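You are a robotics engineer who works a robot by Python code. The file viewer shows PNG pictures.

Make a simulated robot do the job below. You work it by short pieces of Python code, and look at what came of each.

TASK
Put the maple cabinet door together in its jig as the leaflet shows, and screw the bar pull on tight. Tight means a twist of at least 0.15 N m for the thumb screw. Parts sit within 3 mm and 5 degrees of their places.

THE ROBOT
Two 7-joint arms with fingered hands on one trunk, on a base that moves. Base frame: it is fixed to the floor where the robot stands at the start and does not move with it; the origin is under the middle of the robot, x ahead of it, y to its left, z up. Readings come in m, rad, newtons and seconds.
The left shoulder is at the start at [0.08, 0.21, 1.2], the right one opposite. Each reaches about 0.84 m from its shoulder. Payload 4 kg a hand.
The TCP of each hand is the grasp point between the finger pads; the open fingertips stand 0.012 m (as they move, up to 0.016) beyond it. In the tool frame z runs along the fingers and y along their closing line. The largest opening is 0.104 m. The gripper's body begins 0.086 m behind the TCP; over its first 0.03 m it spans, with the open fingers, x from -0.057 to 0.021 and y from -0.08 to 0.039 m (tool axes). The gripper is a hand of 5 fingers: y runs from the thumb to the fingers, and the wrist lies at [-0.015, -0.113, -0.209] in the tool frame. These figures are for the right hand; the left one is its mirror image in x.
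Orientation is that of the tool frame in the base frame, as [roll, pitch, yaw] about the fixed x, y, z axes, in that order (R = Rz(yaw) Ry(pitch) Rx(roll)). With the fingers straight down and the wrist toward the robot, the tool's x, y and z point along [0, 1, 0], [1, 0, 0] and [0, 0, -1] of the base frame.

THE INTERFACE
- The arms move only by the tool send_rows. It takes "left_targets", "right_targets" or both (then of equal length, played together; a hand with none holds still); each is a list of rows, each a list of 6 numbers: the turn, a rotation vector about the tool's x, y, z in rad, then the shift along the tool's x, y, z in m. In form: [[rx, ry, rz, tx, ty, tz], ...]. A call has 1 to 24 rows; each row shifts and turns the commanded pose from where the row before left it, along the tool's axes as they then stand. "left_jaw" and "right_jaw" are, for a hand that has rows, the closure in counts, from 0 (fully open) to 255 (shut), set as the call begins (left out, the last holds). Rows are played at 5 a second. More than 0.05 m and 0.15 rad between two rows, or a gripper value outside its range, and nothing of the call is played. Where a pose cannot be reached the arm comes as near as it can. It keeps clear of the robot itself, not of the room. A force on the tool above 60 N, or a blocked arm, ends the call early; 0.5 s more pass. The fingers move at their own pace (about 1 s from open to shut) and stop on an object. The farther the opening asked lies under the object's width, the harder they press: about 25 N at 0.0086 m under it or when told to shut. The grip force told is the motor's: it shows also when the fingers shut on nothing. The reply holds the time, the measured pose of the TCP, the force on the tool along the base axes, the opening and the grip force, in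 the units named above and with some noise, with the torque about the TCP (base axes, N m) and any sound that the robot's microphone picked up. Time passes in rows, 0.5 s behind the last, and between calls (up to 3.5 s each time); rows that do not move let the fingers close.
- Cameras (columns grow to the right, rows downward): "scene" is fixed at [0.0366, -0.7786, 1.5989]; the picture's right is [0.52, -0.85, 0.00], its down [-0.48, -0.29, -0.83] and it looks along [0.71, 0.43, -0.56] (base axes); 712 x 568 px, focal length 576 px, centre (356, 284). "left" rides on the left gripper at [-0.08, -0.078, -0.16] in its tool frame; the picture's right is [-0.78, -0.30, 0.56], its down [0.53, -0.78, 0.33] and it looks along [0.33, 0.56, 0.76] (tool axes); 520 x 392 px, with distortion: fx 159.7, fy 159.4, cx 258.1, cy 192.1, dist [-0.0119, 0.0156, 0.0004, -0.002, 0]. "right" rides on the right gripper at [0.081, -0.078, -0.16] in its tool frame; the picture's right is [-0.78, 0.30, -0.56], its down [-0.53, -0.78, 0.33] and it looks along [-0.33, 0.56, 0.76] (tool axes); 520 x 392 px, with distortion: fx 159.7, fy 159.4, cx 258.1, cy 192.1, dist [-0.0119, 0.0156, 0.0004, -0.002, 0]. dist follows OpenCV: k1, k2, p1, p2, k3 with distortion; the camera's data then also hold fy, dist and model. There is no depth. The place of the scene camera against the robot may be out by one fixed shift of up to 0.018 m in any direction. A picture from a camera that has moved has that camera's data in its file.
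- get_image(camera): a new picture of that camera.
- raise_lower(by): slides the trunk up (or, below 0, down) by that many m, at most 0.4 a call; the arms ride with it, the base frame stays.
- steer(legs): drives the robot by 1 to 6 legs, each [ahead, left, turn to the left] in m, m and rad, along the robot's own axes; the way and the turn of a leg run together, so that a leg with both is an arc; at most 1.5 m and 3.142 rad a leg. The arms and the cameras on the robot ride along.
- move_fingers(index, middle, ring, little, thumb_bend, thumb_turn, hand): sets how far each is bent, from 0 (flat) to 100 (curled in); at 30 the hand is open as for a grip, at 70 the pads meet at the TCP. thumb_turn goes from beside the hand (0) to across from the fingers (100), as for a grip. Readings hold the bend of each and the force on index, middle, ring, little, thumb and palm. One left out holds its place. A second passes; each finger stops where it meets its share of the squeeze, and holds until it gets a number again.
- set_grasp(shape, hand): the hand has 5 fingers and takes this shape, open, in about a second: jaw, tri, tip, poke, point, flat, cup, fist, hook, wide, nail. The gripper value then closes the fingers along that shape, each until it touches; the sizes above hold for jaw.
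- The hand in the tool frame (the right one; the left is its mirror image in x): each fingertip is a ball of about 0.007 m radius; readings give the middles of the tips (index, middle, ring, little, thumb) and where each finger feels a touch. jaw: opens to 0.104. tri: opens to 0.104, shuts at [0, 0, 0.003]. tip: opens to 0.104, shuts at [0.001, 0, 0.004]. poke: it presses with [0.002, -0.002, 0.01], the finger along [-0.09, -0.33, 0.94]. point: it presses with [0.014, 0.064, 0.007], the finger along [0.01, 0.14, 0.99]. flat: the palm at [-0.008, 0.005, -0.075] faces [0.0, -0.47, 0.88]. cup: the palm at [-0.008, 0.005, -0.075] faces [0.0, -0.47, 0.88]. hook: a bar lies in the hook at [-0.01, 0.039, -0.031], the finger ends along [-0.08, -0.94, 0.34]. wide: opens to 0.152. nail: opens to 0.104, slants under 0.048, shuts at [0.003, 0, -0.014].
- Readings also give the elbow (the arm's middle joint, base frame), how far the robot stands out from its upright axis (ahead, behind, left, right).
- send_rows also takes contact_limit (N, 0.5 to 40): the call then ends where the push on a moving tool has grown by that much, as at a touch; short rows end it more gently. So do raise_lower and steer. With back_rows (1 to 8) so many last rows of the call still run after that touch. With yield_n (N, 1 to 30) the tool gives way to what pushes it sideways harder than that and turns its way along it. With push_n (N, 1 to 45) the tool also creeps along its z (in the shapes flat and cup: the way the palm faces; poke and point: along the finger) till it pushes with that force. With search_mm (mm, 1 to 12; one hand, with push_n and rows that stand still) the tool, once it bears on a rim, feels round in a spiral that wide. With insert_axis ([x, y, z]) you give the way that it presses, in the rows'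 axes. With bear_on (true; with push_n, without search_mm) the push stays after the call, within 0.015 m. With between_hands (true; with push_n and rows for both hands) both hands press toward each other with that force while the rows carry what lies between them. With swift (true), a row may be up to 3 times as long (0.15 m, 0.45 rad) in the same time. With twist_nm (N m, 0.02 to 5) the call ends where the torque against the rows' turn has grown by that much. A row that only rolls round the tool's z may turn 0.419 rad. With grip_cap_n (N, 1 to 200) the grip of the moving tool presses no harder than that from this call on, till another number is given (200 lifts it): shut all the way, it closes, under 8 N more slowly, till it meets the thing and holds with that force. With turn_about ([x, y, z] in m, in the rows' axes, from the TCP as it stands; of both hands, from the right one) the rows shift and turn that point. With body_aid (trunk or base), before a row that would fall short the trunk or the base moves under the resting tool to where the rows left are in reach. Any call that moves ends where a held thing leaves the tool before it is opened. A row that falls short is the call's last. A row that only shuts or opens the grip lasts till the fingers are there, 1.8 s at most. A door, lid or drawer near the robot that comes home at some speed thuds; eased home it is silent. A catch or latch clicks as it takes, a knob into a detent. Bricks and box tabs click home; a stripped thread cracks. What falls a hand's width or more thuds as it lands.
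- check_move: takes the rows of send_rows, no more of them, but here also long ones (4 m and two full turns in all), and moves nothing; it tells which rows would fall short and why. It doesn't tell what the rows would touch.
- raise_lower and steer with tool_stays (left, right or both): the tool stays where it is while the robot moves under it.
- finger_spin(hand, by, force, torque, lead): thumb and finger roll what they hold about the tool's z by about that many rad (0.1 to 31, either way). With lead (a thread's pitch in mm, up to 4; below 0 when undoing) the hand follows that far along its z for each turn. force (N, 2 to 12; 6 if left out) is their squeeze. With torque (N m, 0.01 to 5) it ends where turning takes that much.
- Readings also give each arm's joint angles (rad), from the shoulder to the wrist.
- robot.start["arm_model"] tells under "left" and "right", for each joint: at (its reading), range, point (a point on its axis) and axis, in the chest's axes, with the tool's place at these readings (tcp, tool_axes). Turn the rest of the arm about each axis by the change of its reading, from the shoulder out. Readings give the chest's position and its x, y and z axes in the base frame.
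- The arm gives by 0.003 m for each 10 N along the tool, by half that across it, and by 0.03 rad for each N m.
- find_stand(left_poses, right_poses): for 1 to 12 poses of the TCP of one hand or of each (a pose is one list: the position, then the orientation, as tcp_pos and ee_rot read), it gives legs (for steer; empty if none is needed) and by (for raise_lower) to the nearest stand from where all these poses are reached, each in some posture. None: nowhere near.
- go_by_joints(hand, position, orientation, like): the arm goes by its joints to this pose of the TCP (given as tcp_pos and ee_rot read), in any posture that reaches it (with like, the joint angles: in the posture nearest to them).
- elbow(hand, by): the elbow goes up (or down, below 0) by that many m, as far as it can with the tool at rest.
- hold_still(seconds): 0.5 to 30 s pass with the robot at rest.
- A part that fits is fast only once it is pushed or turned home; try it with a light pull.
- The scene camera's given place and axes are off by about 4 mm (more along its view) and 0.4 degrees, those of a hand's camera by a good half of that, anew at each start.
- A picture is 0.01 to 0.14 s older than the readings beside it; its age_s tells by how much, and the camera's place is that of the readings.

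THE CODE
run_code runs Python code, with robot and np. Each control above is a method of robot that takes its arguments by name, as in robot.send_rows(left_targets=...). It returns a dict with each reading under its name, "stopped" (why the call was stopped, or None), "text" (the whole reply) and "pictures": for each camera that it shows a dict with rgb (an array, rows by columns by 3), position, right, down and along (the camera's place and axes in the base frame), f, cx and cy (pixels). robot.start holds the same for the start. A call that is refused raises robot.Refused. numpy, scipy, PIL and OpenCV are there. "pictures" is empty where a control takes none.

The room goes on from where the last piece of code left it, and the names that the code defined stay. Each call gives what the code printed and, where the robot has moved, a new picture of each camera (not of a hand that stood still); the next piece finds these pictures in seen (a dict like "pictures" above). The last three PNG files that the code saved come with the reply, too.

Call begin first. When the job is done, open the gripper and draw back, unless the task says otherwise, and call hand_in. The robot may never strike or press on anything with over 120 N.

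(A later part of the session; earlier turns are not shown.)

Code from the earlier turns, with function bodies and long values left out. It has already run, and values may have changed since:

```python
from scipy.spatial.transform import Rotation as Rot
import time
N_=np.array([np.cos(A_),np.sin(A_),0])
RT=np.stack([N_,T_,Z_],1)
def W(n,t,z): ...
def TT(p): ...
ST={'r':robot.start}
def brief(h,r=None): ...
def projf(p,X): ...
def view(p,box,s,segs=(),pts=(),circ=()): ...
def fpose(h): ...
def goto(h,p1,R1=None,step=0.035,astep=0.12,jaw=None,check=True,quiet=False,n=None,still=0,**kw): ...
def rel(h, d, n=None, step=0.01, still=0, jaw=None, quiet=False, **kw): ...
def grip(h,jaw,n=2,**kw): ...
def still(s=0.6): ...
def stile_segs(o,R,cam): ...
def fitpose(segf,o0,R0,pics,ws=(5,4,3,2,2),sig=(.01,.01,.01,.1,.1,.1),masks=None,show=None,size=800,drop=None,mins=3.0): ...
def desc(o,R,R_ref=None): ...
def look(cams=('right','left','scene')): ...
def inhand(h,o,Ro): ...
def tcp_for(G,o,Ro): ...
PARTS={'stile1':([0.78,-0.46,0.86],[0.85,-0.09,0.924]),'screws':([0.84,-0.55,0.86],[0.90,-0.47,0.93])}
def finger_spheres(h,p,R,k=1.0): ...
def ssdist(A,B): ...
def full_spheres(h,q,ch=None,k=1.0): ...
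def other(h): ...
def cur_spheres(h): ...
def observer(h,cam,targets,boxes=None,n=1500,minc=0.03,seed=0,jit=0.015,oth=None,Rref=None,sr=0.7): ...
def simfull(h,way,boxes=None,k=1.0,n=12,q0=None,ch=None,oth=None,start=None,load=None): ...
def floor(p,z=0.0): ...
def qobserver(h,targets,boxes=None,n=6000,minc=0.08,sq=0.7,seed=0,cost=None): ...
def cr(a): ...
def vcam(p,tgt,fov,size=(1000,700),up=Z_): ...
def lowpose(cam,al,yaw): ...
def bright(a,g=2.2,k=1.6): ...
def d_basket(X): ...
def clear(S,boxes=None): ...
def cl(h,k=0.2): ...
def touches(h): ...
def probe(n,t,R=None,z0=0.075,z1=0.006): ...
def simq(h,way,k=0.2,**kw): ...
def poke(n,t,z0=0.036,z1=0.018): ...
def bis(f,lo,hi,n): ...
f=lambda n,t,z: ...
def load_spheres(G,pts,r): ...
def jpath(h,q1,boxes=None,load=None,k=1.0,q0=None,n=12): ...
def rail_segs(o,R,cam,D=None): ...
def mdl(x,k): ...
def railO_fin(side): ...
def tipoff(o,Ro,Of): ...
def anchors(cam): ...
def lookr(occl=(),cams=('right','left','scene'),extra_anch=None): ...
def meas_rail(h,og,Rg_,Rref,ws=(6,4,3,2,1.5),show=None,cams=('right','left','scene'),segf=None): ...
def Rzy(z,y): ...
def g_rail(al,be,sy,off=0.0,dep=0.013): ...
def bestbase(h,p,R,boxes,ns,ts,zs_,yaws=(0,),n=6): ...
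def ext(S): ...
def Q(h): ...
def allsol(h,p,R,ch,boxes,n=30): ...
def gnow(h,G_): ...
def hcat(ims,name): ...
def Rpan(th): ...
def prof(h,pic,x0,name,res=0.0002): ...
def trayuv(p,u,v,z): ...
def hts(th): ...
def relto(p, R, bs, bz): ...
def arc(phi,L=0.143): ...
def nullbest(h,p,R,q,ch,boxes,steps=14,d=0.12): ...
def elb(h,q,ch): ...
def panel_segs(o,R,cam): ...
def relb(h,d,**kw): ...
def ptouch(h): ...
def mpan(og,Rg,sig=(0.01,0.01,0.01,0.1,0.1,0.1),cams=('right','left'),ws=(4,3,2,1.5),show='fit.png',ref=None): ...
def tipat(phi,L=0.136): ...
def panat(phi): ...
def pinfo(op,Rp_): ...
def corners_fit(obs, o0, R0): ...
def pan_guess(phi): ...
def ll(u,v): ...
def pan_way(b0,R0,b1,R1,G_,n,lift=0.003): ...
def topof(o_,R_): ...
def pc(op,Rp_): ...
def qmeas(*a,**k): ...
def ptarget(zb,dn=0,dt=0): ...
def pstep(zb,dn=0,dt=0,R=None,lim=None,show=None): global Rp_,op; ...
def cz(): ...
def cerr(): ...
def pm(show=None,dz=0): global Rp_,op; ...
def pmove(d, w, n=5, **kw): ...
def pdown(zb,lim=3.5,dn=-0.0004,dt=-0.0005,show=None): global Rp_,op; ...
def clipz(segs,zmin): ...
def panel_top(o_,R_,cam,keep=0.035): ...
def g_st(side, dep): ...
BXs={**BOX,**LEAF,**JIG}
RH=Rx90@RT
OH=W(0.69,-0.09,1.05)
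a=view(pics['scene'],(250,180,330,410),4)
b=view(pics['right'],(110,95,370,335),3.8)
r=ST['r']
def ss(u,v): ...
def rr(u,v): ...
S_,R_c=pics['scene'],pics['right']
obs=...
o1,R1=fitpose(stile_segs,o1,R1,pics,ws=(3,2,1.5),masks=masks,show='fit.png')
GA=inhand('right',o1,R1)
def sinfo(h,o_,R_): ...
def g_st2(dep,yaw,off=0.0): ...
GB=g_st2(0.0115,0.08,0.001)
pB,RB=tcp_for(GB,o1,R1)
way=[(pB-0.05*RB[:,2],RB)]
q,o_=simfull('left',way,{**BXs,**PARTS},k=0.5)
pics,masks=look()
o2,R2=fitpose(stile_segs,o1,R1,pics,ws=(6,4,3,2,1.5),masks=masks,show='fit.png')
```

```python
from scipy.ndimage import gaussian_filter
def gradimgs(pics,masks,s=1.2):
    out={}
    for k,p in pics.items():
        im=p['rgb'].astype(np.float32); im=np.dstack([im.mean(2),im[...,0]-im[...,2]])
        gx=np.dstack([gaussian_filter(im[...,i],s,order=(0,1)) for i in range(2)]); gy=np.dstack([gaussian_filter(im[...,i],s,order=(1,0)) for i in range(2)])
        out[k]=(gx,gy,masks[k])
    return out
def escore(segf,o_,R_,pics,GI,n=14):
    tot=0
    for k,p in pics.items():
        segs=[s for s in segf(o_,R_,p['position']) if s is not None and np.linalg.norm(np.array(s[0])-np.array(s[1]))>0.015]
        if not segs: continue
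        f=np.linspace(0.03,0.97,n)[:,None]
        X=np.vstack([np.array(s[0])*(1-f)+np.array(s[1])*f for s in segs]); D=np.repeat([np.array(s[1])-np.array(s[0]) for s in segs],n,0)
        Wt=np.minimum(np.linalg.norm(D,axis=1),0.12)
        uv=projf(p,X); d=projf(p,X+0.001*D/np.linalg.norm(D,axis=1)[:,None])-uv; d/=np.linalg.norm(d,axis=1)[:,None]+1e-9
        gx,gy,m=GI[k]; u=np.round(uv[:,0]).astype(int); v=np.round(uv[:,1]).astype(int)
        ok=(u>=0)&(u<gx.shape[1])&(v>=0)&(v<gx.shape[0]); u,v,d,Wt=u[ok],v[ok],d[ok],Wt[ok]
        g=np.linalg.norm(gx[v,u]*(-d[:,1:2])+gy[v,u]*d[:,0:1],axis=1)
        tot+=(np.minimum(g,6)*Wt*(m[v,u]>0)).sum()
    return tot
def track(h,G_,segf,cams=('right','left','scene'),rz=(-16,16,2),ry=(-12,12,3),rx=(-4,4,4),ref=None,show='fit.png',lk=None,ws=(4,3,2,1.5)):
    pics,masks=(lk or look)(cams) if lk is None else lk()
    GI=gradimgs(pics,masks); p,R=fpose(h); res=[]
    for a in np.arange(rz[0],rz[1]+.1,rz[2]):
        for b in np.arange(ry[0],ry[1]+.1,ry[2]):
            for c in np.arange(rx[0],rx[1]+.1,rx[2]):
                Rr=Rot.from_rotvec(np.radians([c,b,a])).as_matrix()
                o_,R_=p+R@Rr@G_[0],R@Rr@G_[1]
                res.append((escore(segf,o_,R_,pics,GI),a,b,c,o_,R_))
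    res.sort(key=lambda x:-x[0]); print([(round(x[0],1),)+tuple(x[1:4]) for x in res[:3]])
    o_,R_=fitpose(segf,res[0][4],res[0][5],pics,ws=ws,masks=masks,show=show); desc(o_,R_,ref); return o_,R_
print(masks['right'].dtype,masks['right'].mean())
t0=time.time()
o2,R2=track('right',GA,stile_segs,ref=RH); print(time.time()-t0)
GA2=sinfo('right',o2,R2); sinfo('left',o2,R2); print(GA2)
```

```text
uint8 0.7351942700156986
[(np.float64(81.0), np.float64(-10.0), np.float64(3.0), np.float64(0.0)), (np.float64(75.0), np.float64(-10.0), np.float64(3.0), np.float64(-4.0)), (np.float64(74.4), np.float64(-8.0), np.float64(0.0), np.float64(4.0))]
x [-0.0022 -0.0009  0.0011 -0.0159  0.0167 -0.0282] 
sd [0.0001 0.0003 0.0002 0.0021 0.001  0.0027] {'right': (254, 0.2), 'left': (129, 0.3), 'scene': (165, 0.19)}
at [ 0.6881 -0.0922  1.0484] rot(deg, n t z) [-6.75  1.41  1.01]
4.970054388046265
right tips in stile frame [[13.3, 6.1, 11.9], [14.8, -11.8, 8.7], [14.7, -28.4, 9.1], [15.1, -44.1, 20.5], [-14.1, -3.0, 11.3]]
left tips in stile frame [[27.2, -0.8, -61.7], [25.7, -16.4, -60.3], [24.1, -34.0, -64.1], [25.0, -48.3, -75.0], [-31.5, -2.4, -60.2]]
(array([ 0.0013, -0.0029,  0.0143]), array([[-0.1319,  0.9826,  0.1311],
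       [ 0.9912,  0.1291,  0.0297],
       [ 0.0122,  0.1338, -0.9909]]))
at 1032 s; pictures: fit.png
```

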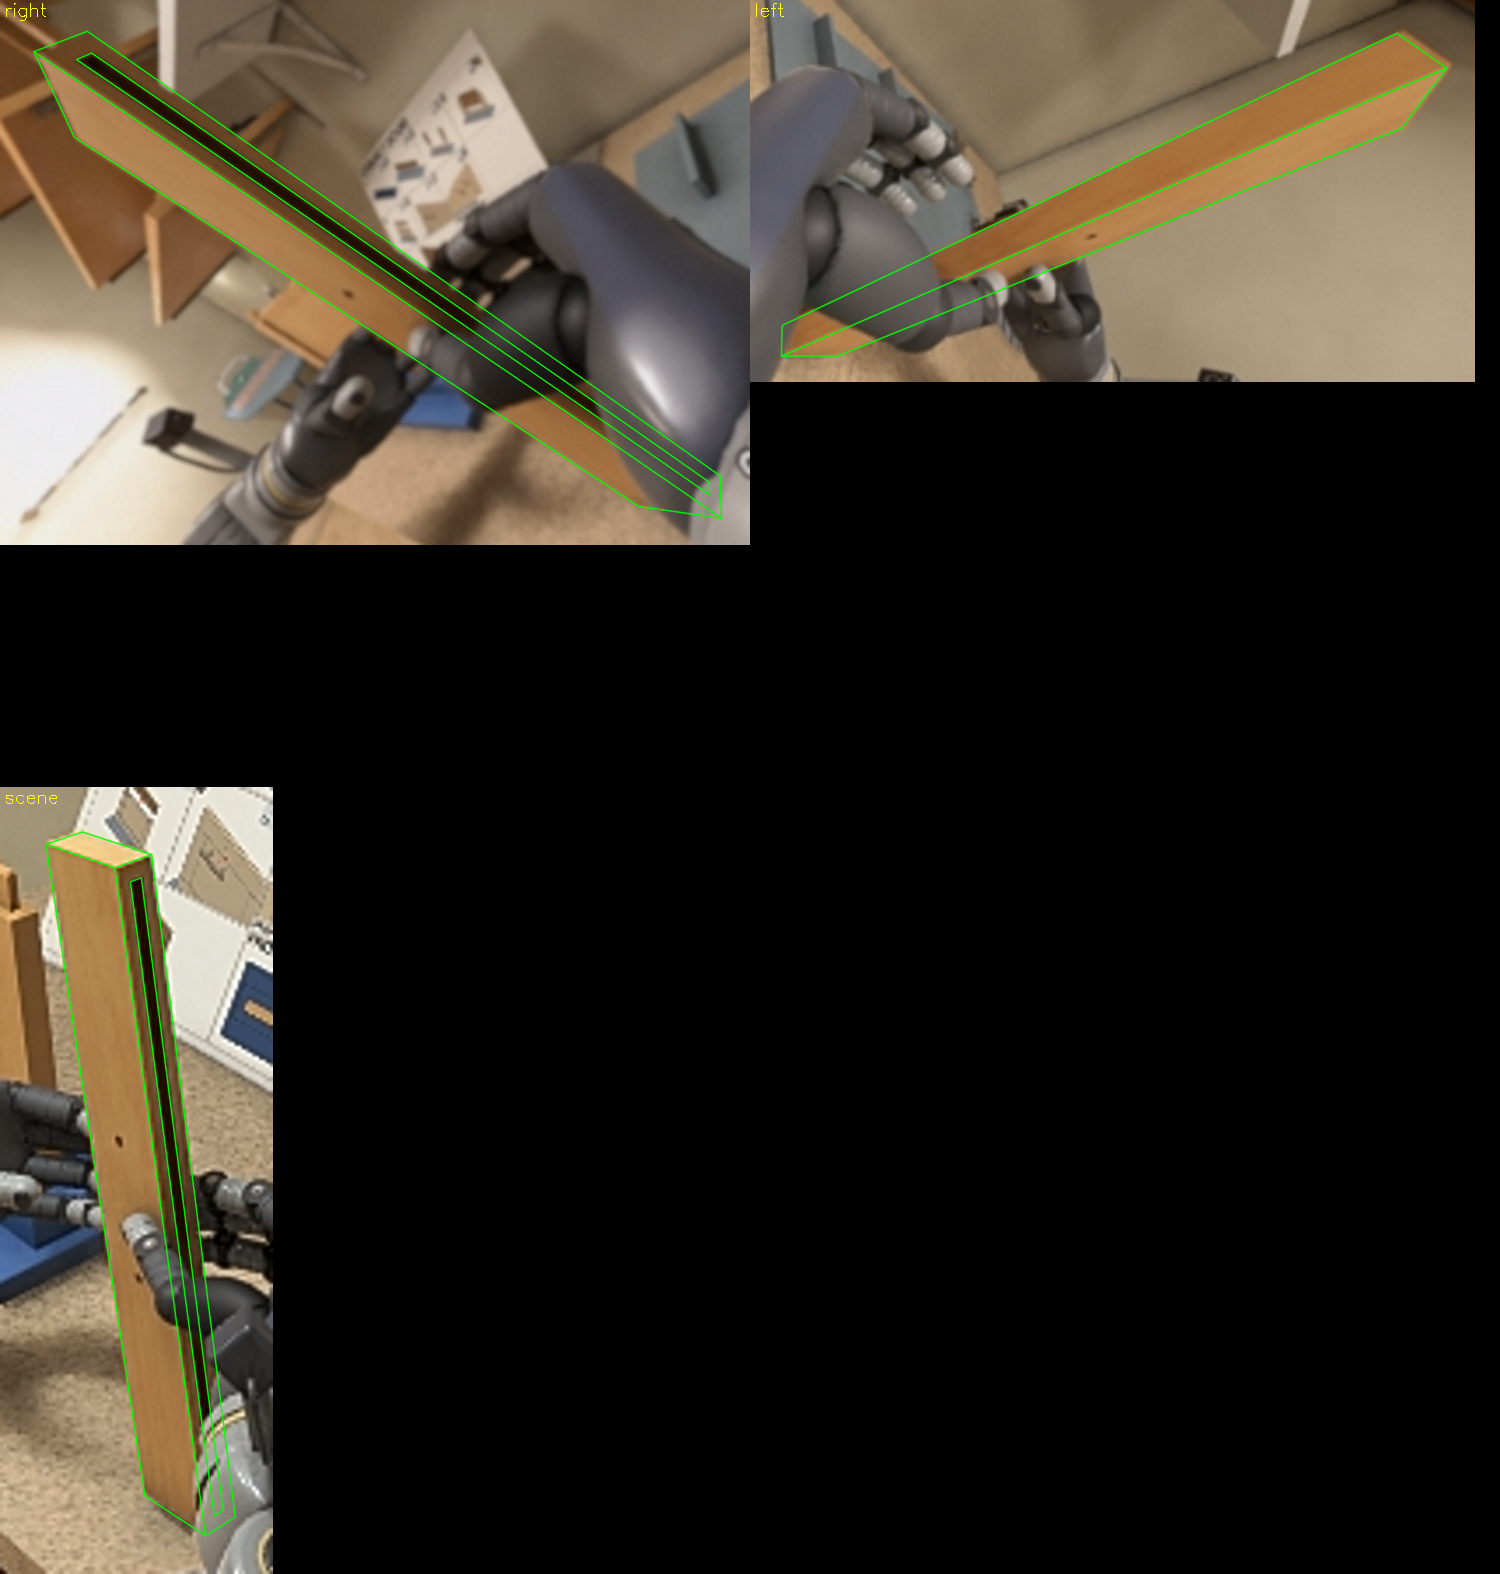

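```python
r=rel('right',[0,0,-0.008],step=0.001,still=2,contact_limit=2.0); ptouch('right')
o2,R2=track('right',GA2,stile_segs,ref=RH,rz=(-8,12,2),ry=(-6,6,3),show=None)
GA2=sinfo('right',o2,R2)
pB,RB=tcp_for(GB,o2,R2)
goto('left',pB-0.03*RB[:,2],RB,step=0.01,astep=0.05,quiet=True)
goto('left',pB,RB,step=0.006,still=2,contact_limit=2.5)
o2,R2=track('right',GA2,stile_segs,ref=RH,rz=(-8,12,2),ry=(-6,6,3))
GA2=sinfo('right',o2,R2); sinfo('left',o2,R2); brief('right')
```

```text
right T [ 0.6893 -0.1071  1.0413] z [-0.001  1.     0.016] y [ 0.994 -0.     0.106] F [ 0.6  0.2 -1.1] M [-0.03  0.   -0.02] op 0.009 gf 24.9 | stop: stopped in row 9 (right hand): the force on the tool changed by as much as was asked; the commanded pose now lies on the row's line, as far along as the tool got
  > stopped in row 9 (right hand): the force on the tool changed by as much as was asked; the commanded pose now lies on the row's line, as far along as the tool got
   ff [15.0, 4.6, 4.5, 0.4, 24.6, 0.0] tips [[6.8, 10.9, 3.3], [-11.1, 10.5, 4.3], [-27.3, 8.3, 1.6], [-41.3, 7.0, -11.8], [1.7, -16.9, 2.5]]
[(np.float64(81.4), np.float64(-2.0), np.float64(0.0), np.float64(-4.0)), (np.float64(80.8), np.float64(0.0), np.float64(0.0), np.float64(4.0)), (np.float64(78.9), np.float64(0.0), np.float64(0.0), np.float64(0.0))]
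x [-0.0004  0.0005  0.0006 -0.0016  0.0137  0.0612] 
sd [0.0001 0.0003 0.0002 0.0023 0.0012 0.0027] {'right': (256, 0.14), 'left': (134, 0.44), 'scene': (162, 0.17)}
at [ 0.6874 -0.0929  1.0436] rot(deg, n t z) [-6.38  0.3   0.33]
right tips in stile frame [[12.4, 4.8, 12.4], [14.0, -12.8, 9.1], [13.6, -29.3, 9.7], [13.9, -45.0, 21.2], [-14.6, -3.4, 12.0]]
left T [ 0.6854 -0.0805  1.0422] z [ 0.007 -0.994  0.111] y [0.997 0.015 0.073] F [0.4 0.  0.8] M [-0.01 -0.01  0.  ] op 0.0428 gf 0.1 | stop: None
[(np.float64(68.7), np.float64(-6.0), np.float64(0.0), np.float64(0.0)), (np.float64(62.3), np.float64(-6.0), np.float64(0.0), np.float64(-4.0)), (np.float64(62.3), np.float64(-6.0), np.float64(-3.0), np.float64(-4.0))]
x [-0.0005  0.0019 -0.0002  0.0123  0.0019 -0.0574] 
sd [0.0001 0.0003 0.0002 0.0024 0.0011 0.0026] {'right': (227, 0.13), 'left': (140, 0.43), 'scene': (120, 0.3)}
at [ 0.6872 -0.0912  1.0442] rot(deg, n t z) [-5.67 -5.54 -3.31]
right tips in stile frame [[12.4, 2.9, 13.2], [13.4, -12.2, 11.1], [13.5, -30.2, 11.5], [13.7, -46.1, 22.4], [-15.4, -4.5, 13.6]]
left tips in stile frame [[28.4, 4.5, -9.6], [27.8, -11.1, -8.5], [27.0, -28.7, -12.6], [28.3, -42.7, -23.9], [-30.0, -0.3, -6.2]]
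right T [ 0.6901 -0.1081  1.0427] z [-0.004  1.     0.019] y [0.994 0.002 0.109] F [ 2.1 -1.1  0.8] M [ 0.01 -0.18  0.  ] op 0.0092 gf 25.1 | stop: None
at 1038 s; pictures: scene, right, left, fit.png
```

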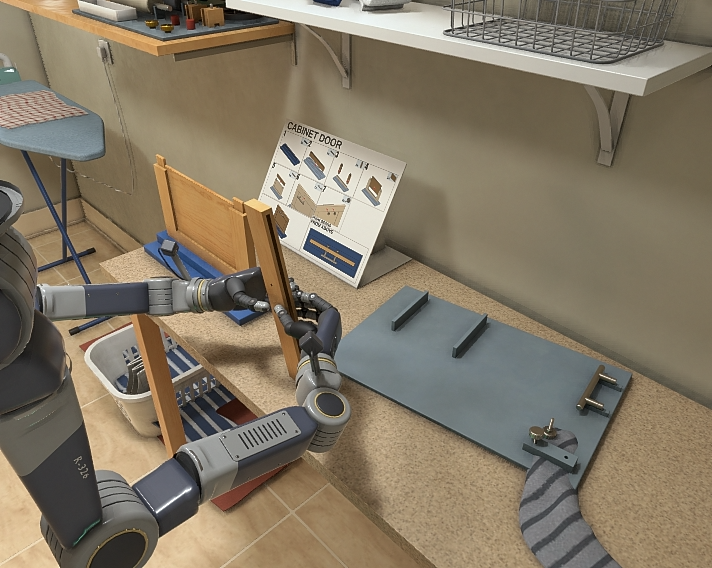

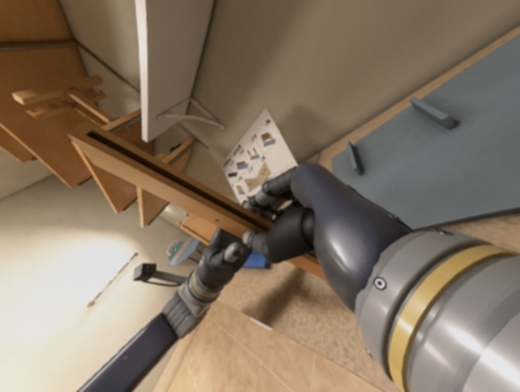

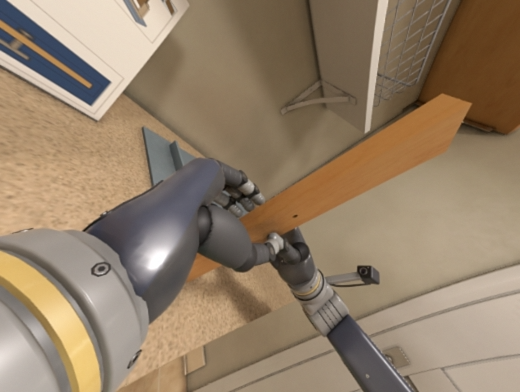

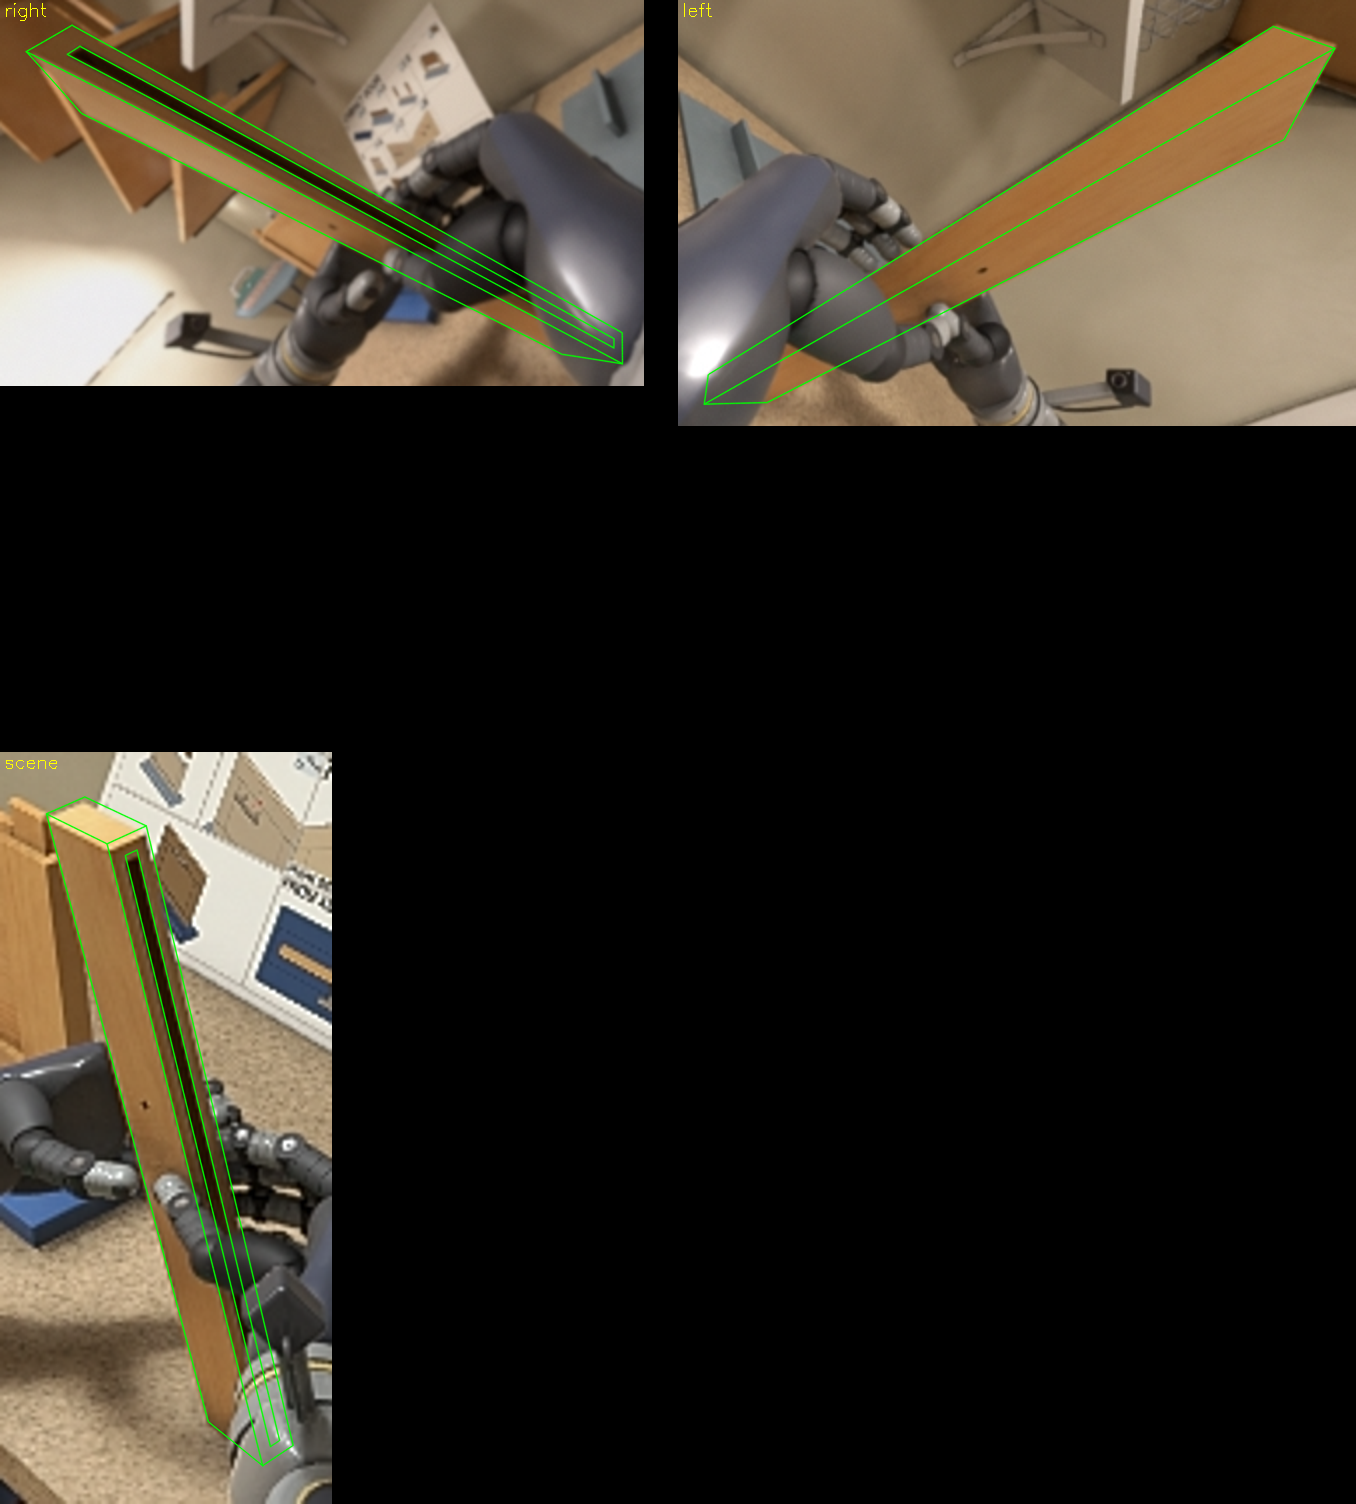

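```python
grip('left',255,n=8,grip_cap_n=19); r=still(0.8); ptouch('left'); ptouch('right'); brief('left'); brief('right')
o2,R2=track('right',GA2,stile_segs,ref=RH,rz=(-6,14,2),ry=(-6,6,3))
sinfo('right',o2,R2); GBm=sinfo('left',o2,R2); print(GBm)
```

```text
left T [ 0.6872 -0.0805  1.0419] z [ 0.006 -0.994  0.109] y [0.997 0.014 0.072] F [ 3.7 -0.9  0.1] M [ 0.01 -0.01  0.06] op 0.0131 gf 18.9 | stop: None
  > left_mean force (n t z) [1.55 0.26 0.15]
  > right_mean force (n t z) [-0.46 -0.28  0.8 ]
  fingers [11.4, 6.0, 1.4, 1.1, 16.9, 0.0] bend [65.0, 65.0, 65.0, 66.0, 64.0, 100.0] tips [[-5.3, 13.4, 4.0], [11.5, 13.8, 3.9], [27.2, 13.9, 0.1], [41.7, 14.2, -12.2], [-1.3, -15.0, 2.2]]
   ff [11.6, 6.0, 1.2, 0.9, 16.9, 0.0] tips [[-5.3, 13.4, 4.0], [10.2, 12.8, 4.3], [27.2, 13.9, 0.1], [41.7, 14.2, -12.2], [-0.4, -15.0, 2.9]]
   ff [12.6, 4.4, 4.4, 1.2, 24.6, 0.0] tips [[5.0, 11.2, 3.8], [-10.8, 11.7, 4.0], [-27.2, 9.5, 1.0], [-43.3, 8.3, -11.8], [-0.2, -16.5, 2.4]]
left T [ 0.6874 -0.0805  1.0418] z [ 0.008 -0.994  0.109] y [0.997 0.016 0.07 ] F [2.5 0.3 0.2] M [ 0.03 -0.01  0.04] op 0.013 gf 18.8 | stop: None
right T [ 0.6896 -0.1079  1.0422] z [-0.002  1.     0.017] y [ 0.994 -0.     0.111] F [-1.3  0.5  0.4] M [ 0.04 -0.16  0.01] op 0.0092 gf 25.3 | stop: None
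[(np.float64(78.4), np.float64(4.0), np.float64(0.0), np.float64(4.0)), (np.float64(71.5), np.float64(4.0), np.float64(0.0), np.float64(0.0)), (np.float64(67.0), np.float64(4.0), np.float64(3.0), np.float64(4.0))]
x [ 0.0013 -0.0007  0.0016  0.0098 -0.0102 -0.0355] 
sd [0.0001 0.0002 0.0001 0.0017 0.0008 0.0028] {'right': (219, 0.23), 'left': (168, 0.32), 'scene': (136, 0.19)}
at [ 0.6871 -0.0918  1.045 ] rot(deg, n t z) [-5.62 -2.45 -1.25]
right tips in stile frame [[13.7, 1.4, 12.1], [15.3, -14.2, 10.0], [14.3, -31.0, 11.1], [14.4, -48.5, 22.0], [-13.5, -5.9, 13.2]]
left tips in stile frame [[13.2, 3.8, -8.3], [13.1, -11.7, -7.9], [14.5, -28.7, -11.9], [14.9, -43.3, -24.1], [-15.1, -2.0, -8.4]]
(array([-0.0018, -0.0002,  0.0118]), array([[ 0.0302, -0.9995,  0.009 ],
       [ 0.999 ,  0.0299, -0.0324],
       [ 0.0321,  0.01  ,  0.9994]]))
at 1041 s; pictures: scene, left, fit.png
```

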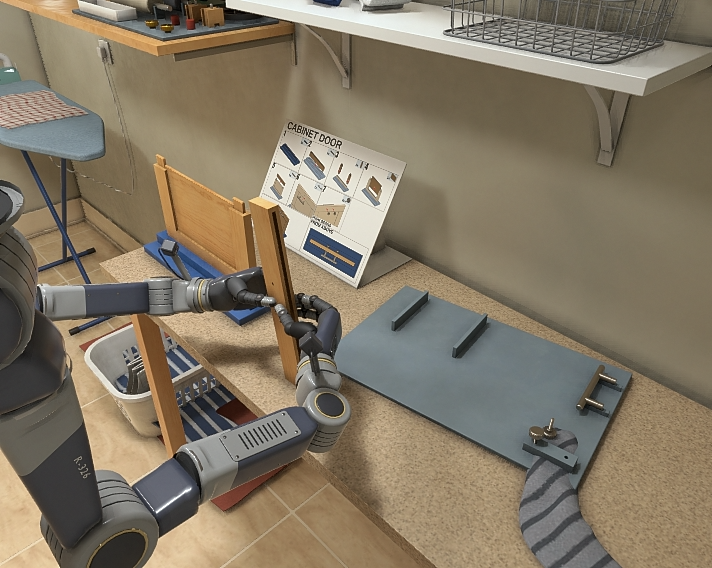

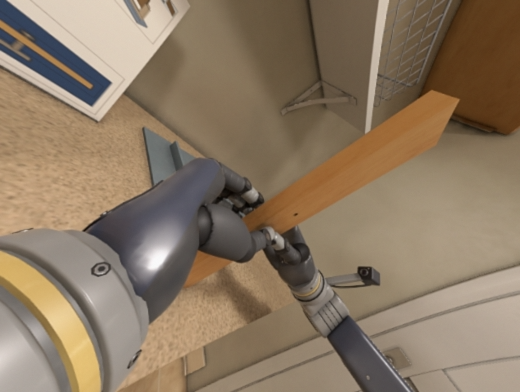

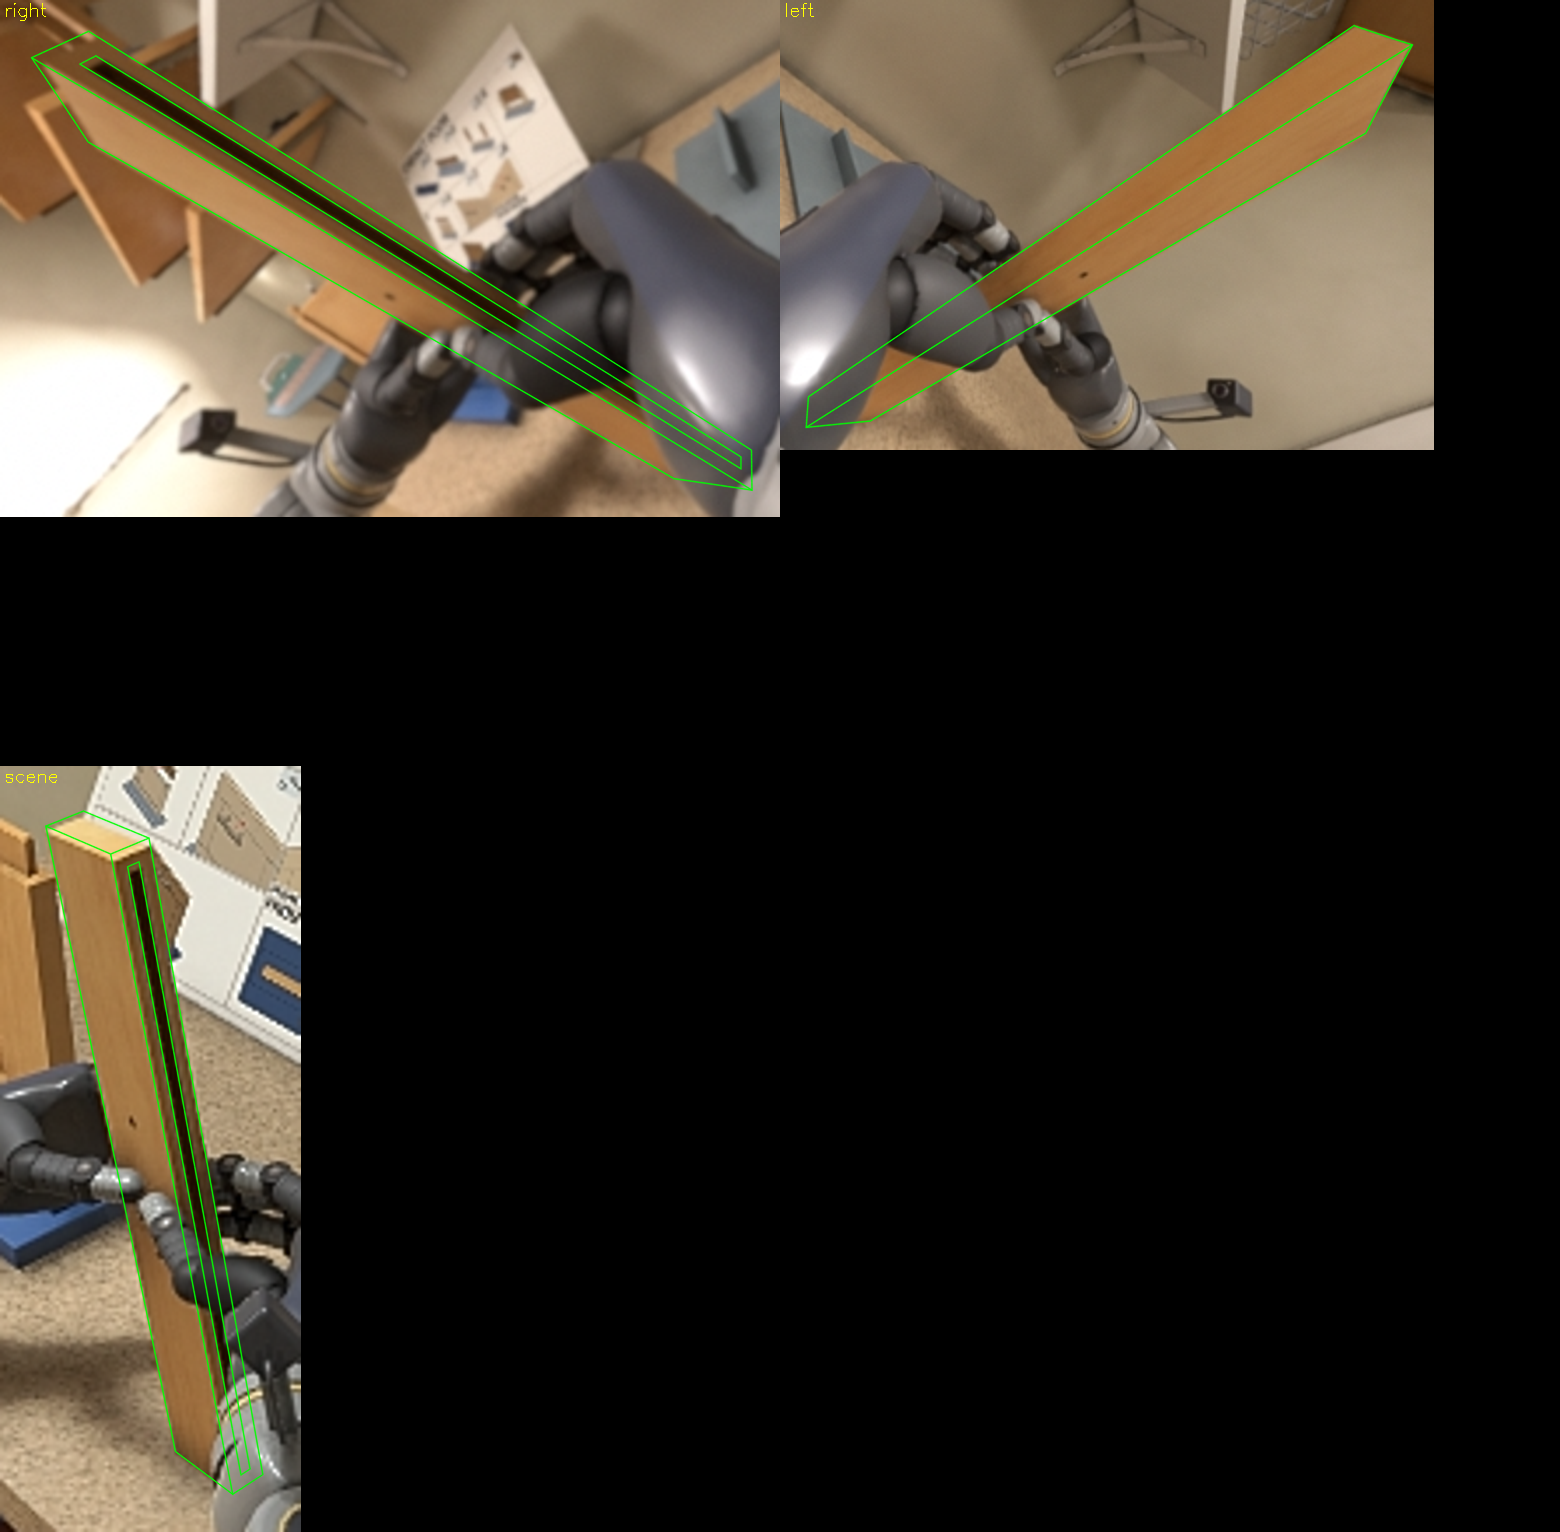

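```python
grip('right',130,n=6); r=still(0.6); ptouch('left')
p,R=fpose('right')
goto('right',p-0.05*R[:,2],R,step=0.01,contact_limit=3)
q,o_=simfull('right',[(W(0.70,-0.335,1.08),R)],{**BXs,**PARTS},k=0.6)
if o_[0,0]>0.04 and o_[0,2]<0.002: goto('right',W(0.70,-0.335,1.08),R)
o2,R2=track('left',GBm,stile_segs,ref=RH,rz=(-10,10,2),ry=(-6,6,3))
GBm=sinfo('left',o2,R2); print(GBm); ptouch('left'); brief('left')
```

```text
right T [ 0.69   -0.1081  1.0422] z [-0.003  1.     0.018] y [0.994 0.001 0.106] F [-0.4 -0.7 -0.3] M [ 0.01 -0.03  0.02] op 0.0513 gf 0.1 | stop: None
  fingers [0.0, 0.1, 0.0, 0.0, 0.0, 0.0] bend [50.0, 50.0, 50.0, 51.0, 50.0, 100.0] tips [[4.8, 32.7, 3.8], [-11.3, 32.9, 4.0], [-28.2, 33.1, 1.6], [-42.3, 35.1, -11.9], [0.4, -34.4, 2.9]]
   ff [11.0, 5.3, 0.5, 0.1, 17.3, 0.0] tips [[-5.3, 13.4, 4.0], [10.2, 12.8, 4.3], [27.0, 13.5, 0.3], [42.5, 12.6, -12.5], [-1.6, -15.0, 2.1]]
right T [ 0.6903 -0.1565  1.0394] z [-0.004  1.     0.018] y [0.994 0.002 0.106] F [ 0.5  0.3 -0.3] M [ 0.01  0.   -0.01] op 0.0513 gf 0.1 | stop: None
  sim [ 0.76  0.49 -0.22  0.87  1.77 -1.54 -0.29] clear (0.094, 'table') other 0.068 err 0.0000 jm 0.47
right T [ 0.6983 -0.3359  1.0806] z [-0.004  1.     0.018] y [0.994 0.002 0.106] F [ 0.7 -0.5 -0.2] M [ 0.   -0.01 -0.01] op 0.0513 gf 0.1 | stop: None
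[(np.float64(122.5), np.float64(-2.0), np.float64(0.0), np.float64(0.0)), (np.float64(119.6), np.float64(-2.0), np.float64(0.0), np.float64(4.0)), (np.float64(114.1), np.float64(0.0), np.float64(0.0), np.float64(-4.0))]
x [ 0.0003  0.0002  0.0003  0.0004 -0.0142 -0.0239] 
sd [0.0001 0.0002 0.0002 0.0013 0.0008 0.0031] {'right': (133, 1.23), 'left': (173, 0.19), 'scene': (236, 0.33)}
at [ 0.6865 -0.0924  1.0454] rot(deg, n t z) [-5.74 -1.01 -2.95]
left tips in stile frame [[12.5, 3.8, -8.5], [12.7, -11.7, -8.0], [14.1, -29.6, -12.1], [13.3, -44.1, -24.6], [-16.7, -2.9, -7.5]]
(array([-0.0021,  0.0003,  0.0117]), array([[ 0.0536, -0.9985,  0.0071],
       [ 0.9969,  0.0531, -0.0579],
       [ 0.0574,  0.0101,  0.9983]]))
   ff [10.4, 5.1, 1.3, 0.0, 16.9, 0.0] tips [[-5.3, 13.4, 4.0], [10.2, 12.8, 4.3], [28.1, 13.4, 0.1], [42.5, 12.6, -12.5], [-0.2, -16.1, 3.2]]
left T [ 0.686  -0.0817  1.0414] z [ 0.005 -0.994  0.111] y [0.998 0.013 0.067] F [-0.6  1.2  1.2] M [-0.04  0.03  0.  ] op 0.013 gf 19.0 | stop: None
at 1049 s; pictures: scene, right, fit.png
```

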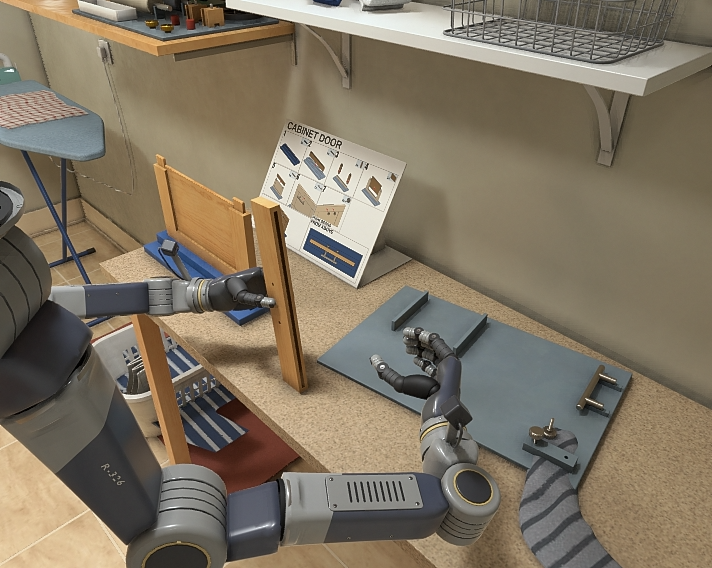

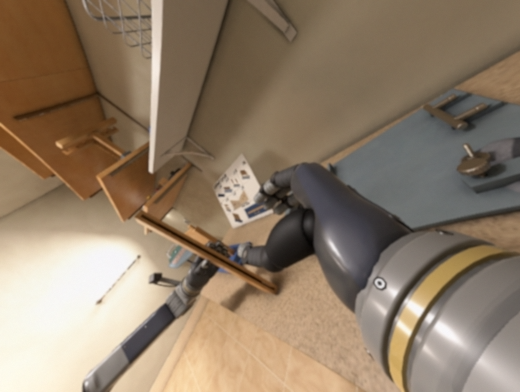

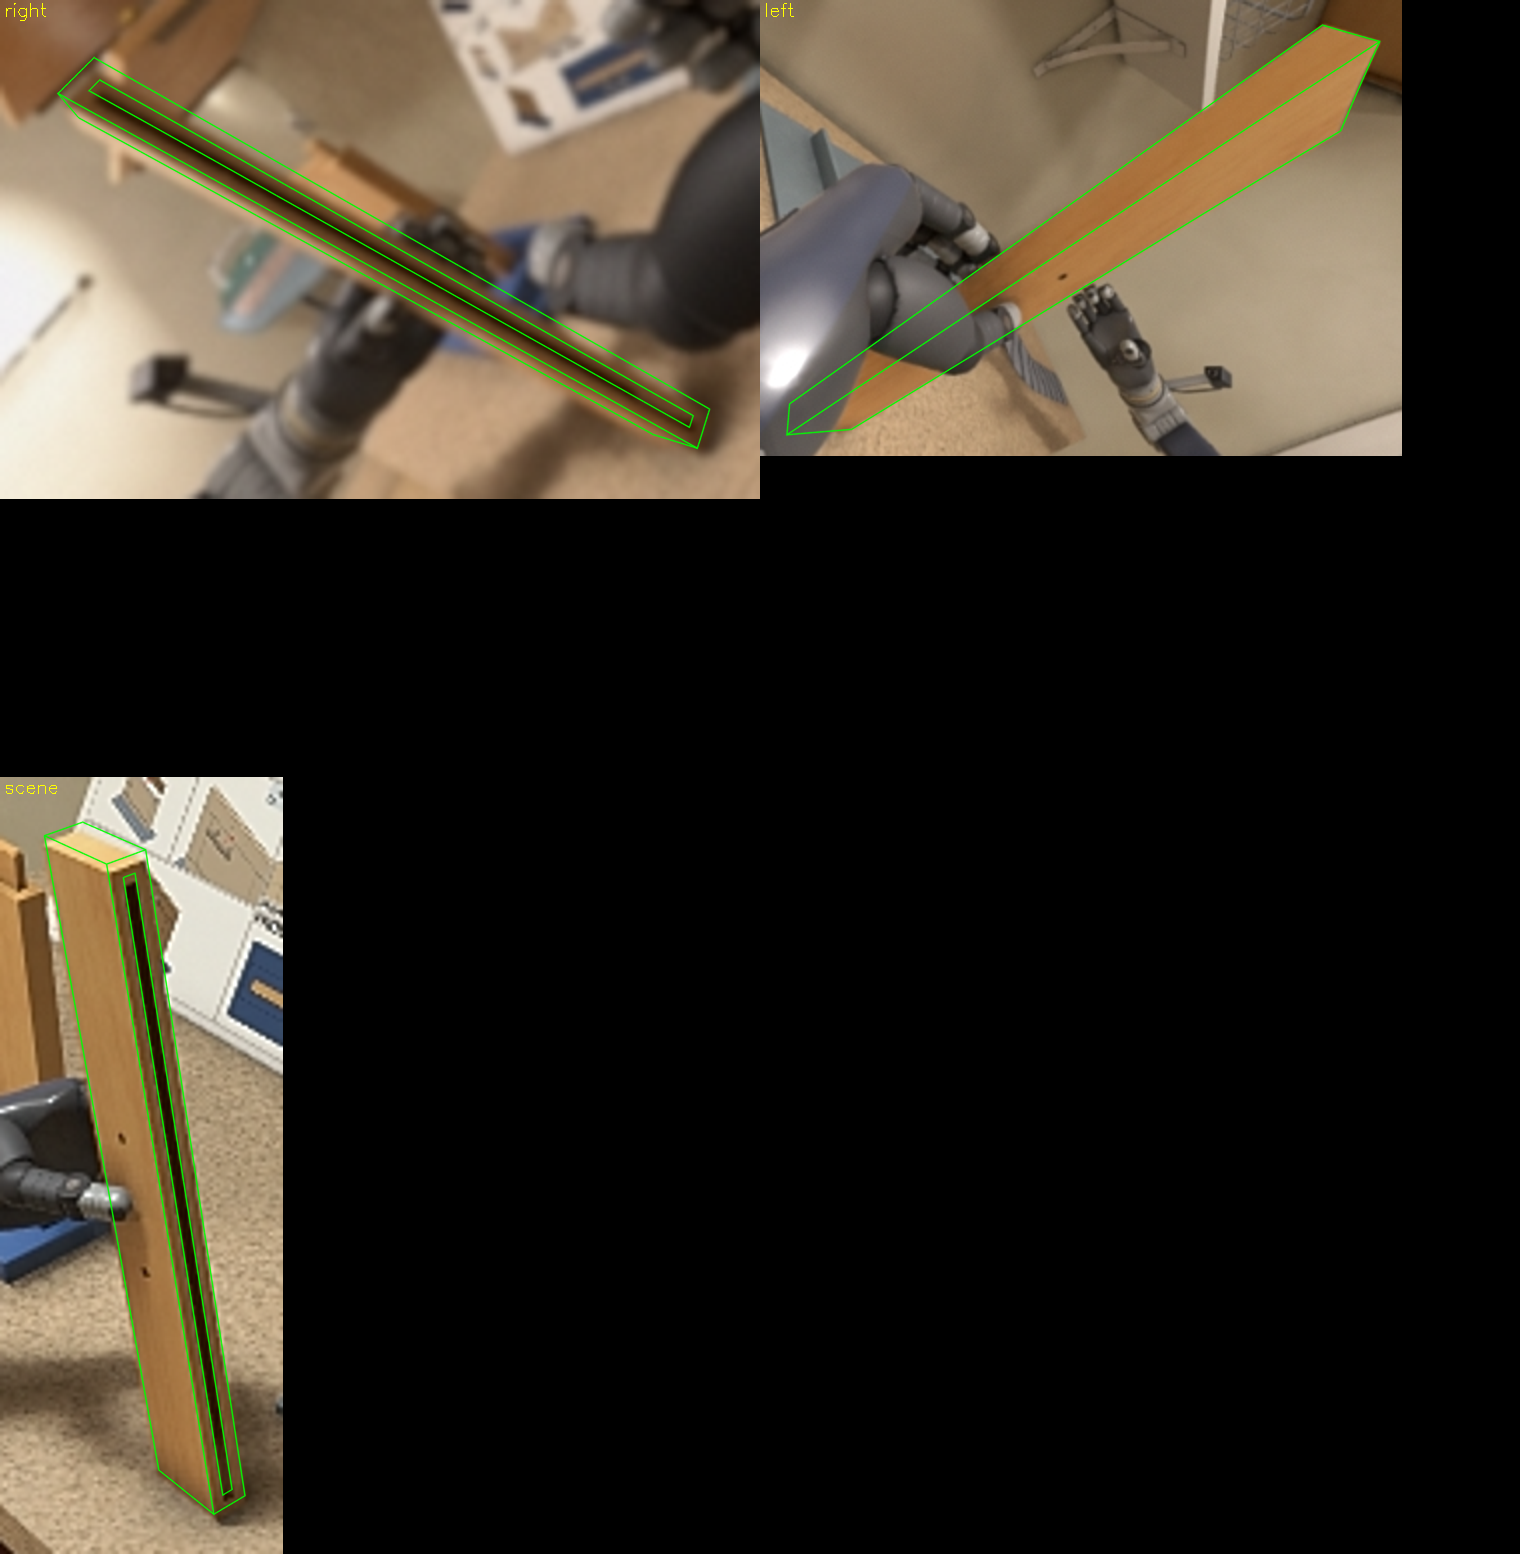

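```python
LS=load_spheres(GBm,[[0,y,0] for y in np.linspace(-0.165,0.165,12)],0.028)
rel('left',[0,0,0.025],step=0.004,quiet=True)
def Rst(a): return Rot.from_rotvec(N_*np.radians(a)).as_matrix()@RT
way=[tcp_for(GBm,W(0.68,-0.07,zz),Rst(a)) for a,zz in ((105,1.07),(130,1.04),(155,0.99),(180,0.95))]
q,o_=simfull('left',way,{**BXs,**PARTS},k=0.2,load=LS,n=5)
if o_[:,2].max()<0.002 and o_[:,1].min()>0.02:
    for w_ in way: goto('left',*w_,step=0.012,astep=0.04,quiet=True)
r=still(1.0); brief('left'); ptouch('left')
RSf=Rst(180)
o2,R2=track('left',GBm,stile_segs,cams=('left','scene'),ref=RSf,rz=(-12,12,2),ry=(-9,9,3))
GBm=sinfo('left',o2,R2); print(GBm)
```

```text
sim [ 0.93  0.12 -0.96  1.55  1.4  -0.84  0.  ] clear (0.015, 'table') other 0.211 err 0.0000 jm 0.89
  sim [ 0.86  0.2  -1.05  1.71  0.8  -0.88  0.35] clear (0.018, 'table') other 0.147 err 0.0000 jm 0.86
  sim [ 0.64  0.31 -1.12  1.7   0.27 -1.    0.64] clear (0.023, 'table') other 0.083 err 0.0000 jm 0.85
  sim [ 0.32  0.48 -1.17  1.55 -0.07 -1.26  0.87] clear (0.027, 'jig') other 0.083 err 0.0000 jm 0.75
left T [ 0.679  -0.0666  0.9616] z [ 0.057 -0.009 -0.998] y [ 0.997 -0.059  0.058] F [ 0.3 -0.2 -2.3] M [0.01 0.02 0.  ] op 0.0119 gf 19.6 | stop: None
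   ff [11.1, 4.1, 1.6, 0.1, 16.7, 0.0] tips [[-6.5, 12.7, 4.2], [10.0, 12.8, 3.9], [27.9, 12.9, -0.4], [42.9, 12.4, -13.5], [-1.0, -15.2, 3.5]]
[(np.float64(42.4), np.float64(2.0), np.float64(-3.0), np.float64(0.0)), (np.float64(42.4), np.float64(2.0), np.float64(0.0), np.float64(0.0)), (np.float64(41.6), np.float64(2.0), np.float64(0.0), np.float64(4.0))]
x [ 0.0026 -0.002  -0.0061 -0.0078 -0.0041 -0.0143] 
sd [0.0007 0.0004 0.0012 0.0071 0.0035 0.0042] {'left': (173, 0.2), 'scene': (97, 0.34)}
at [ 0.6835 -0.0718  0.9439] rot(deg, n t z) [-3.25 -0.06 -3.35]
left tips in stile frame [[9.4, 2.7, -14.1], [9.5, -13.7, -15.2], [9.4, -31.4, -20.4], [8.2, -45.7, -34.2], [-18.5, -2.8, -13.5]]
(array([-0.0045,  0.0025,  0.0179]), array([[ 0.0013, -0.9987, -0.0507],
       [ 0.9985,  0.0041, -0.0547],
       [ 0.0548, -0.0505,  0.9972]]))
at 1063 s; pictures: scene, left, fit.png
```

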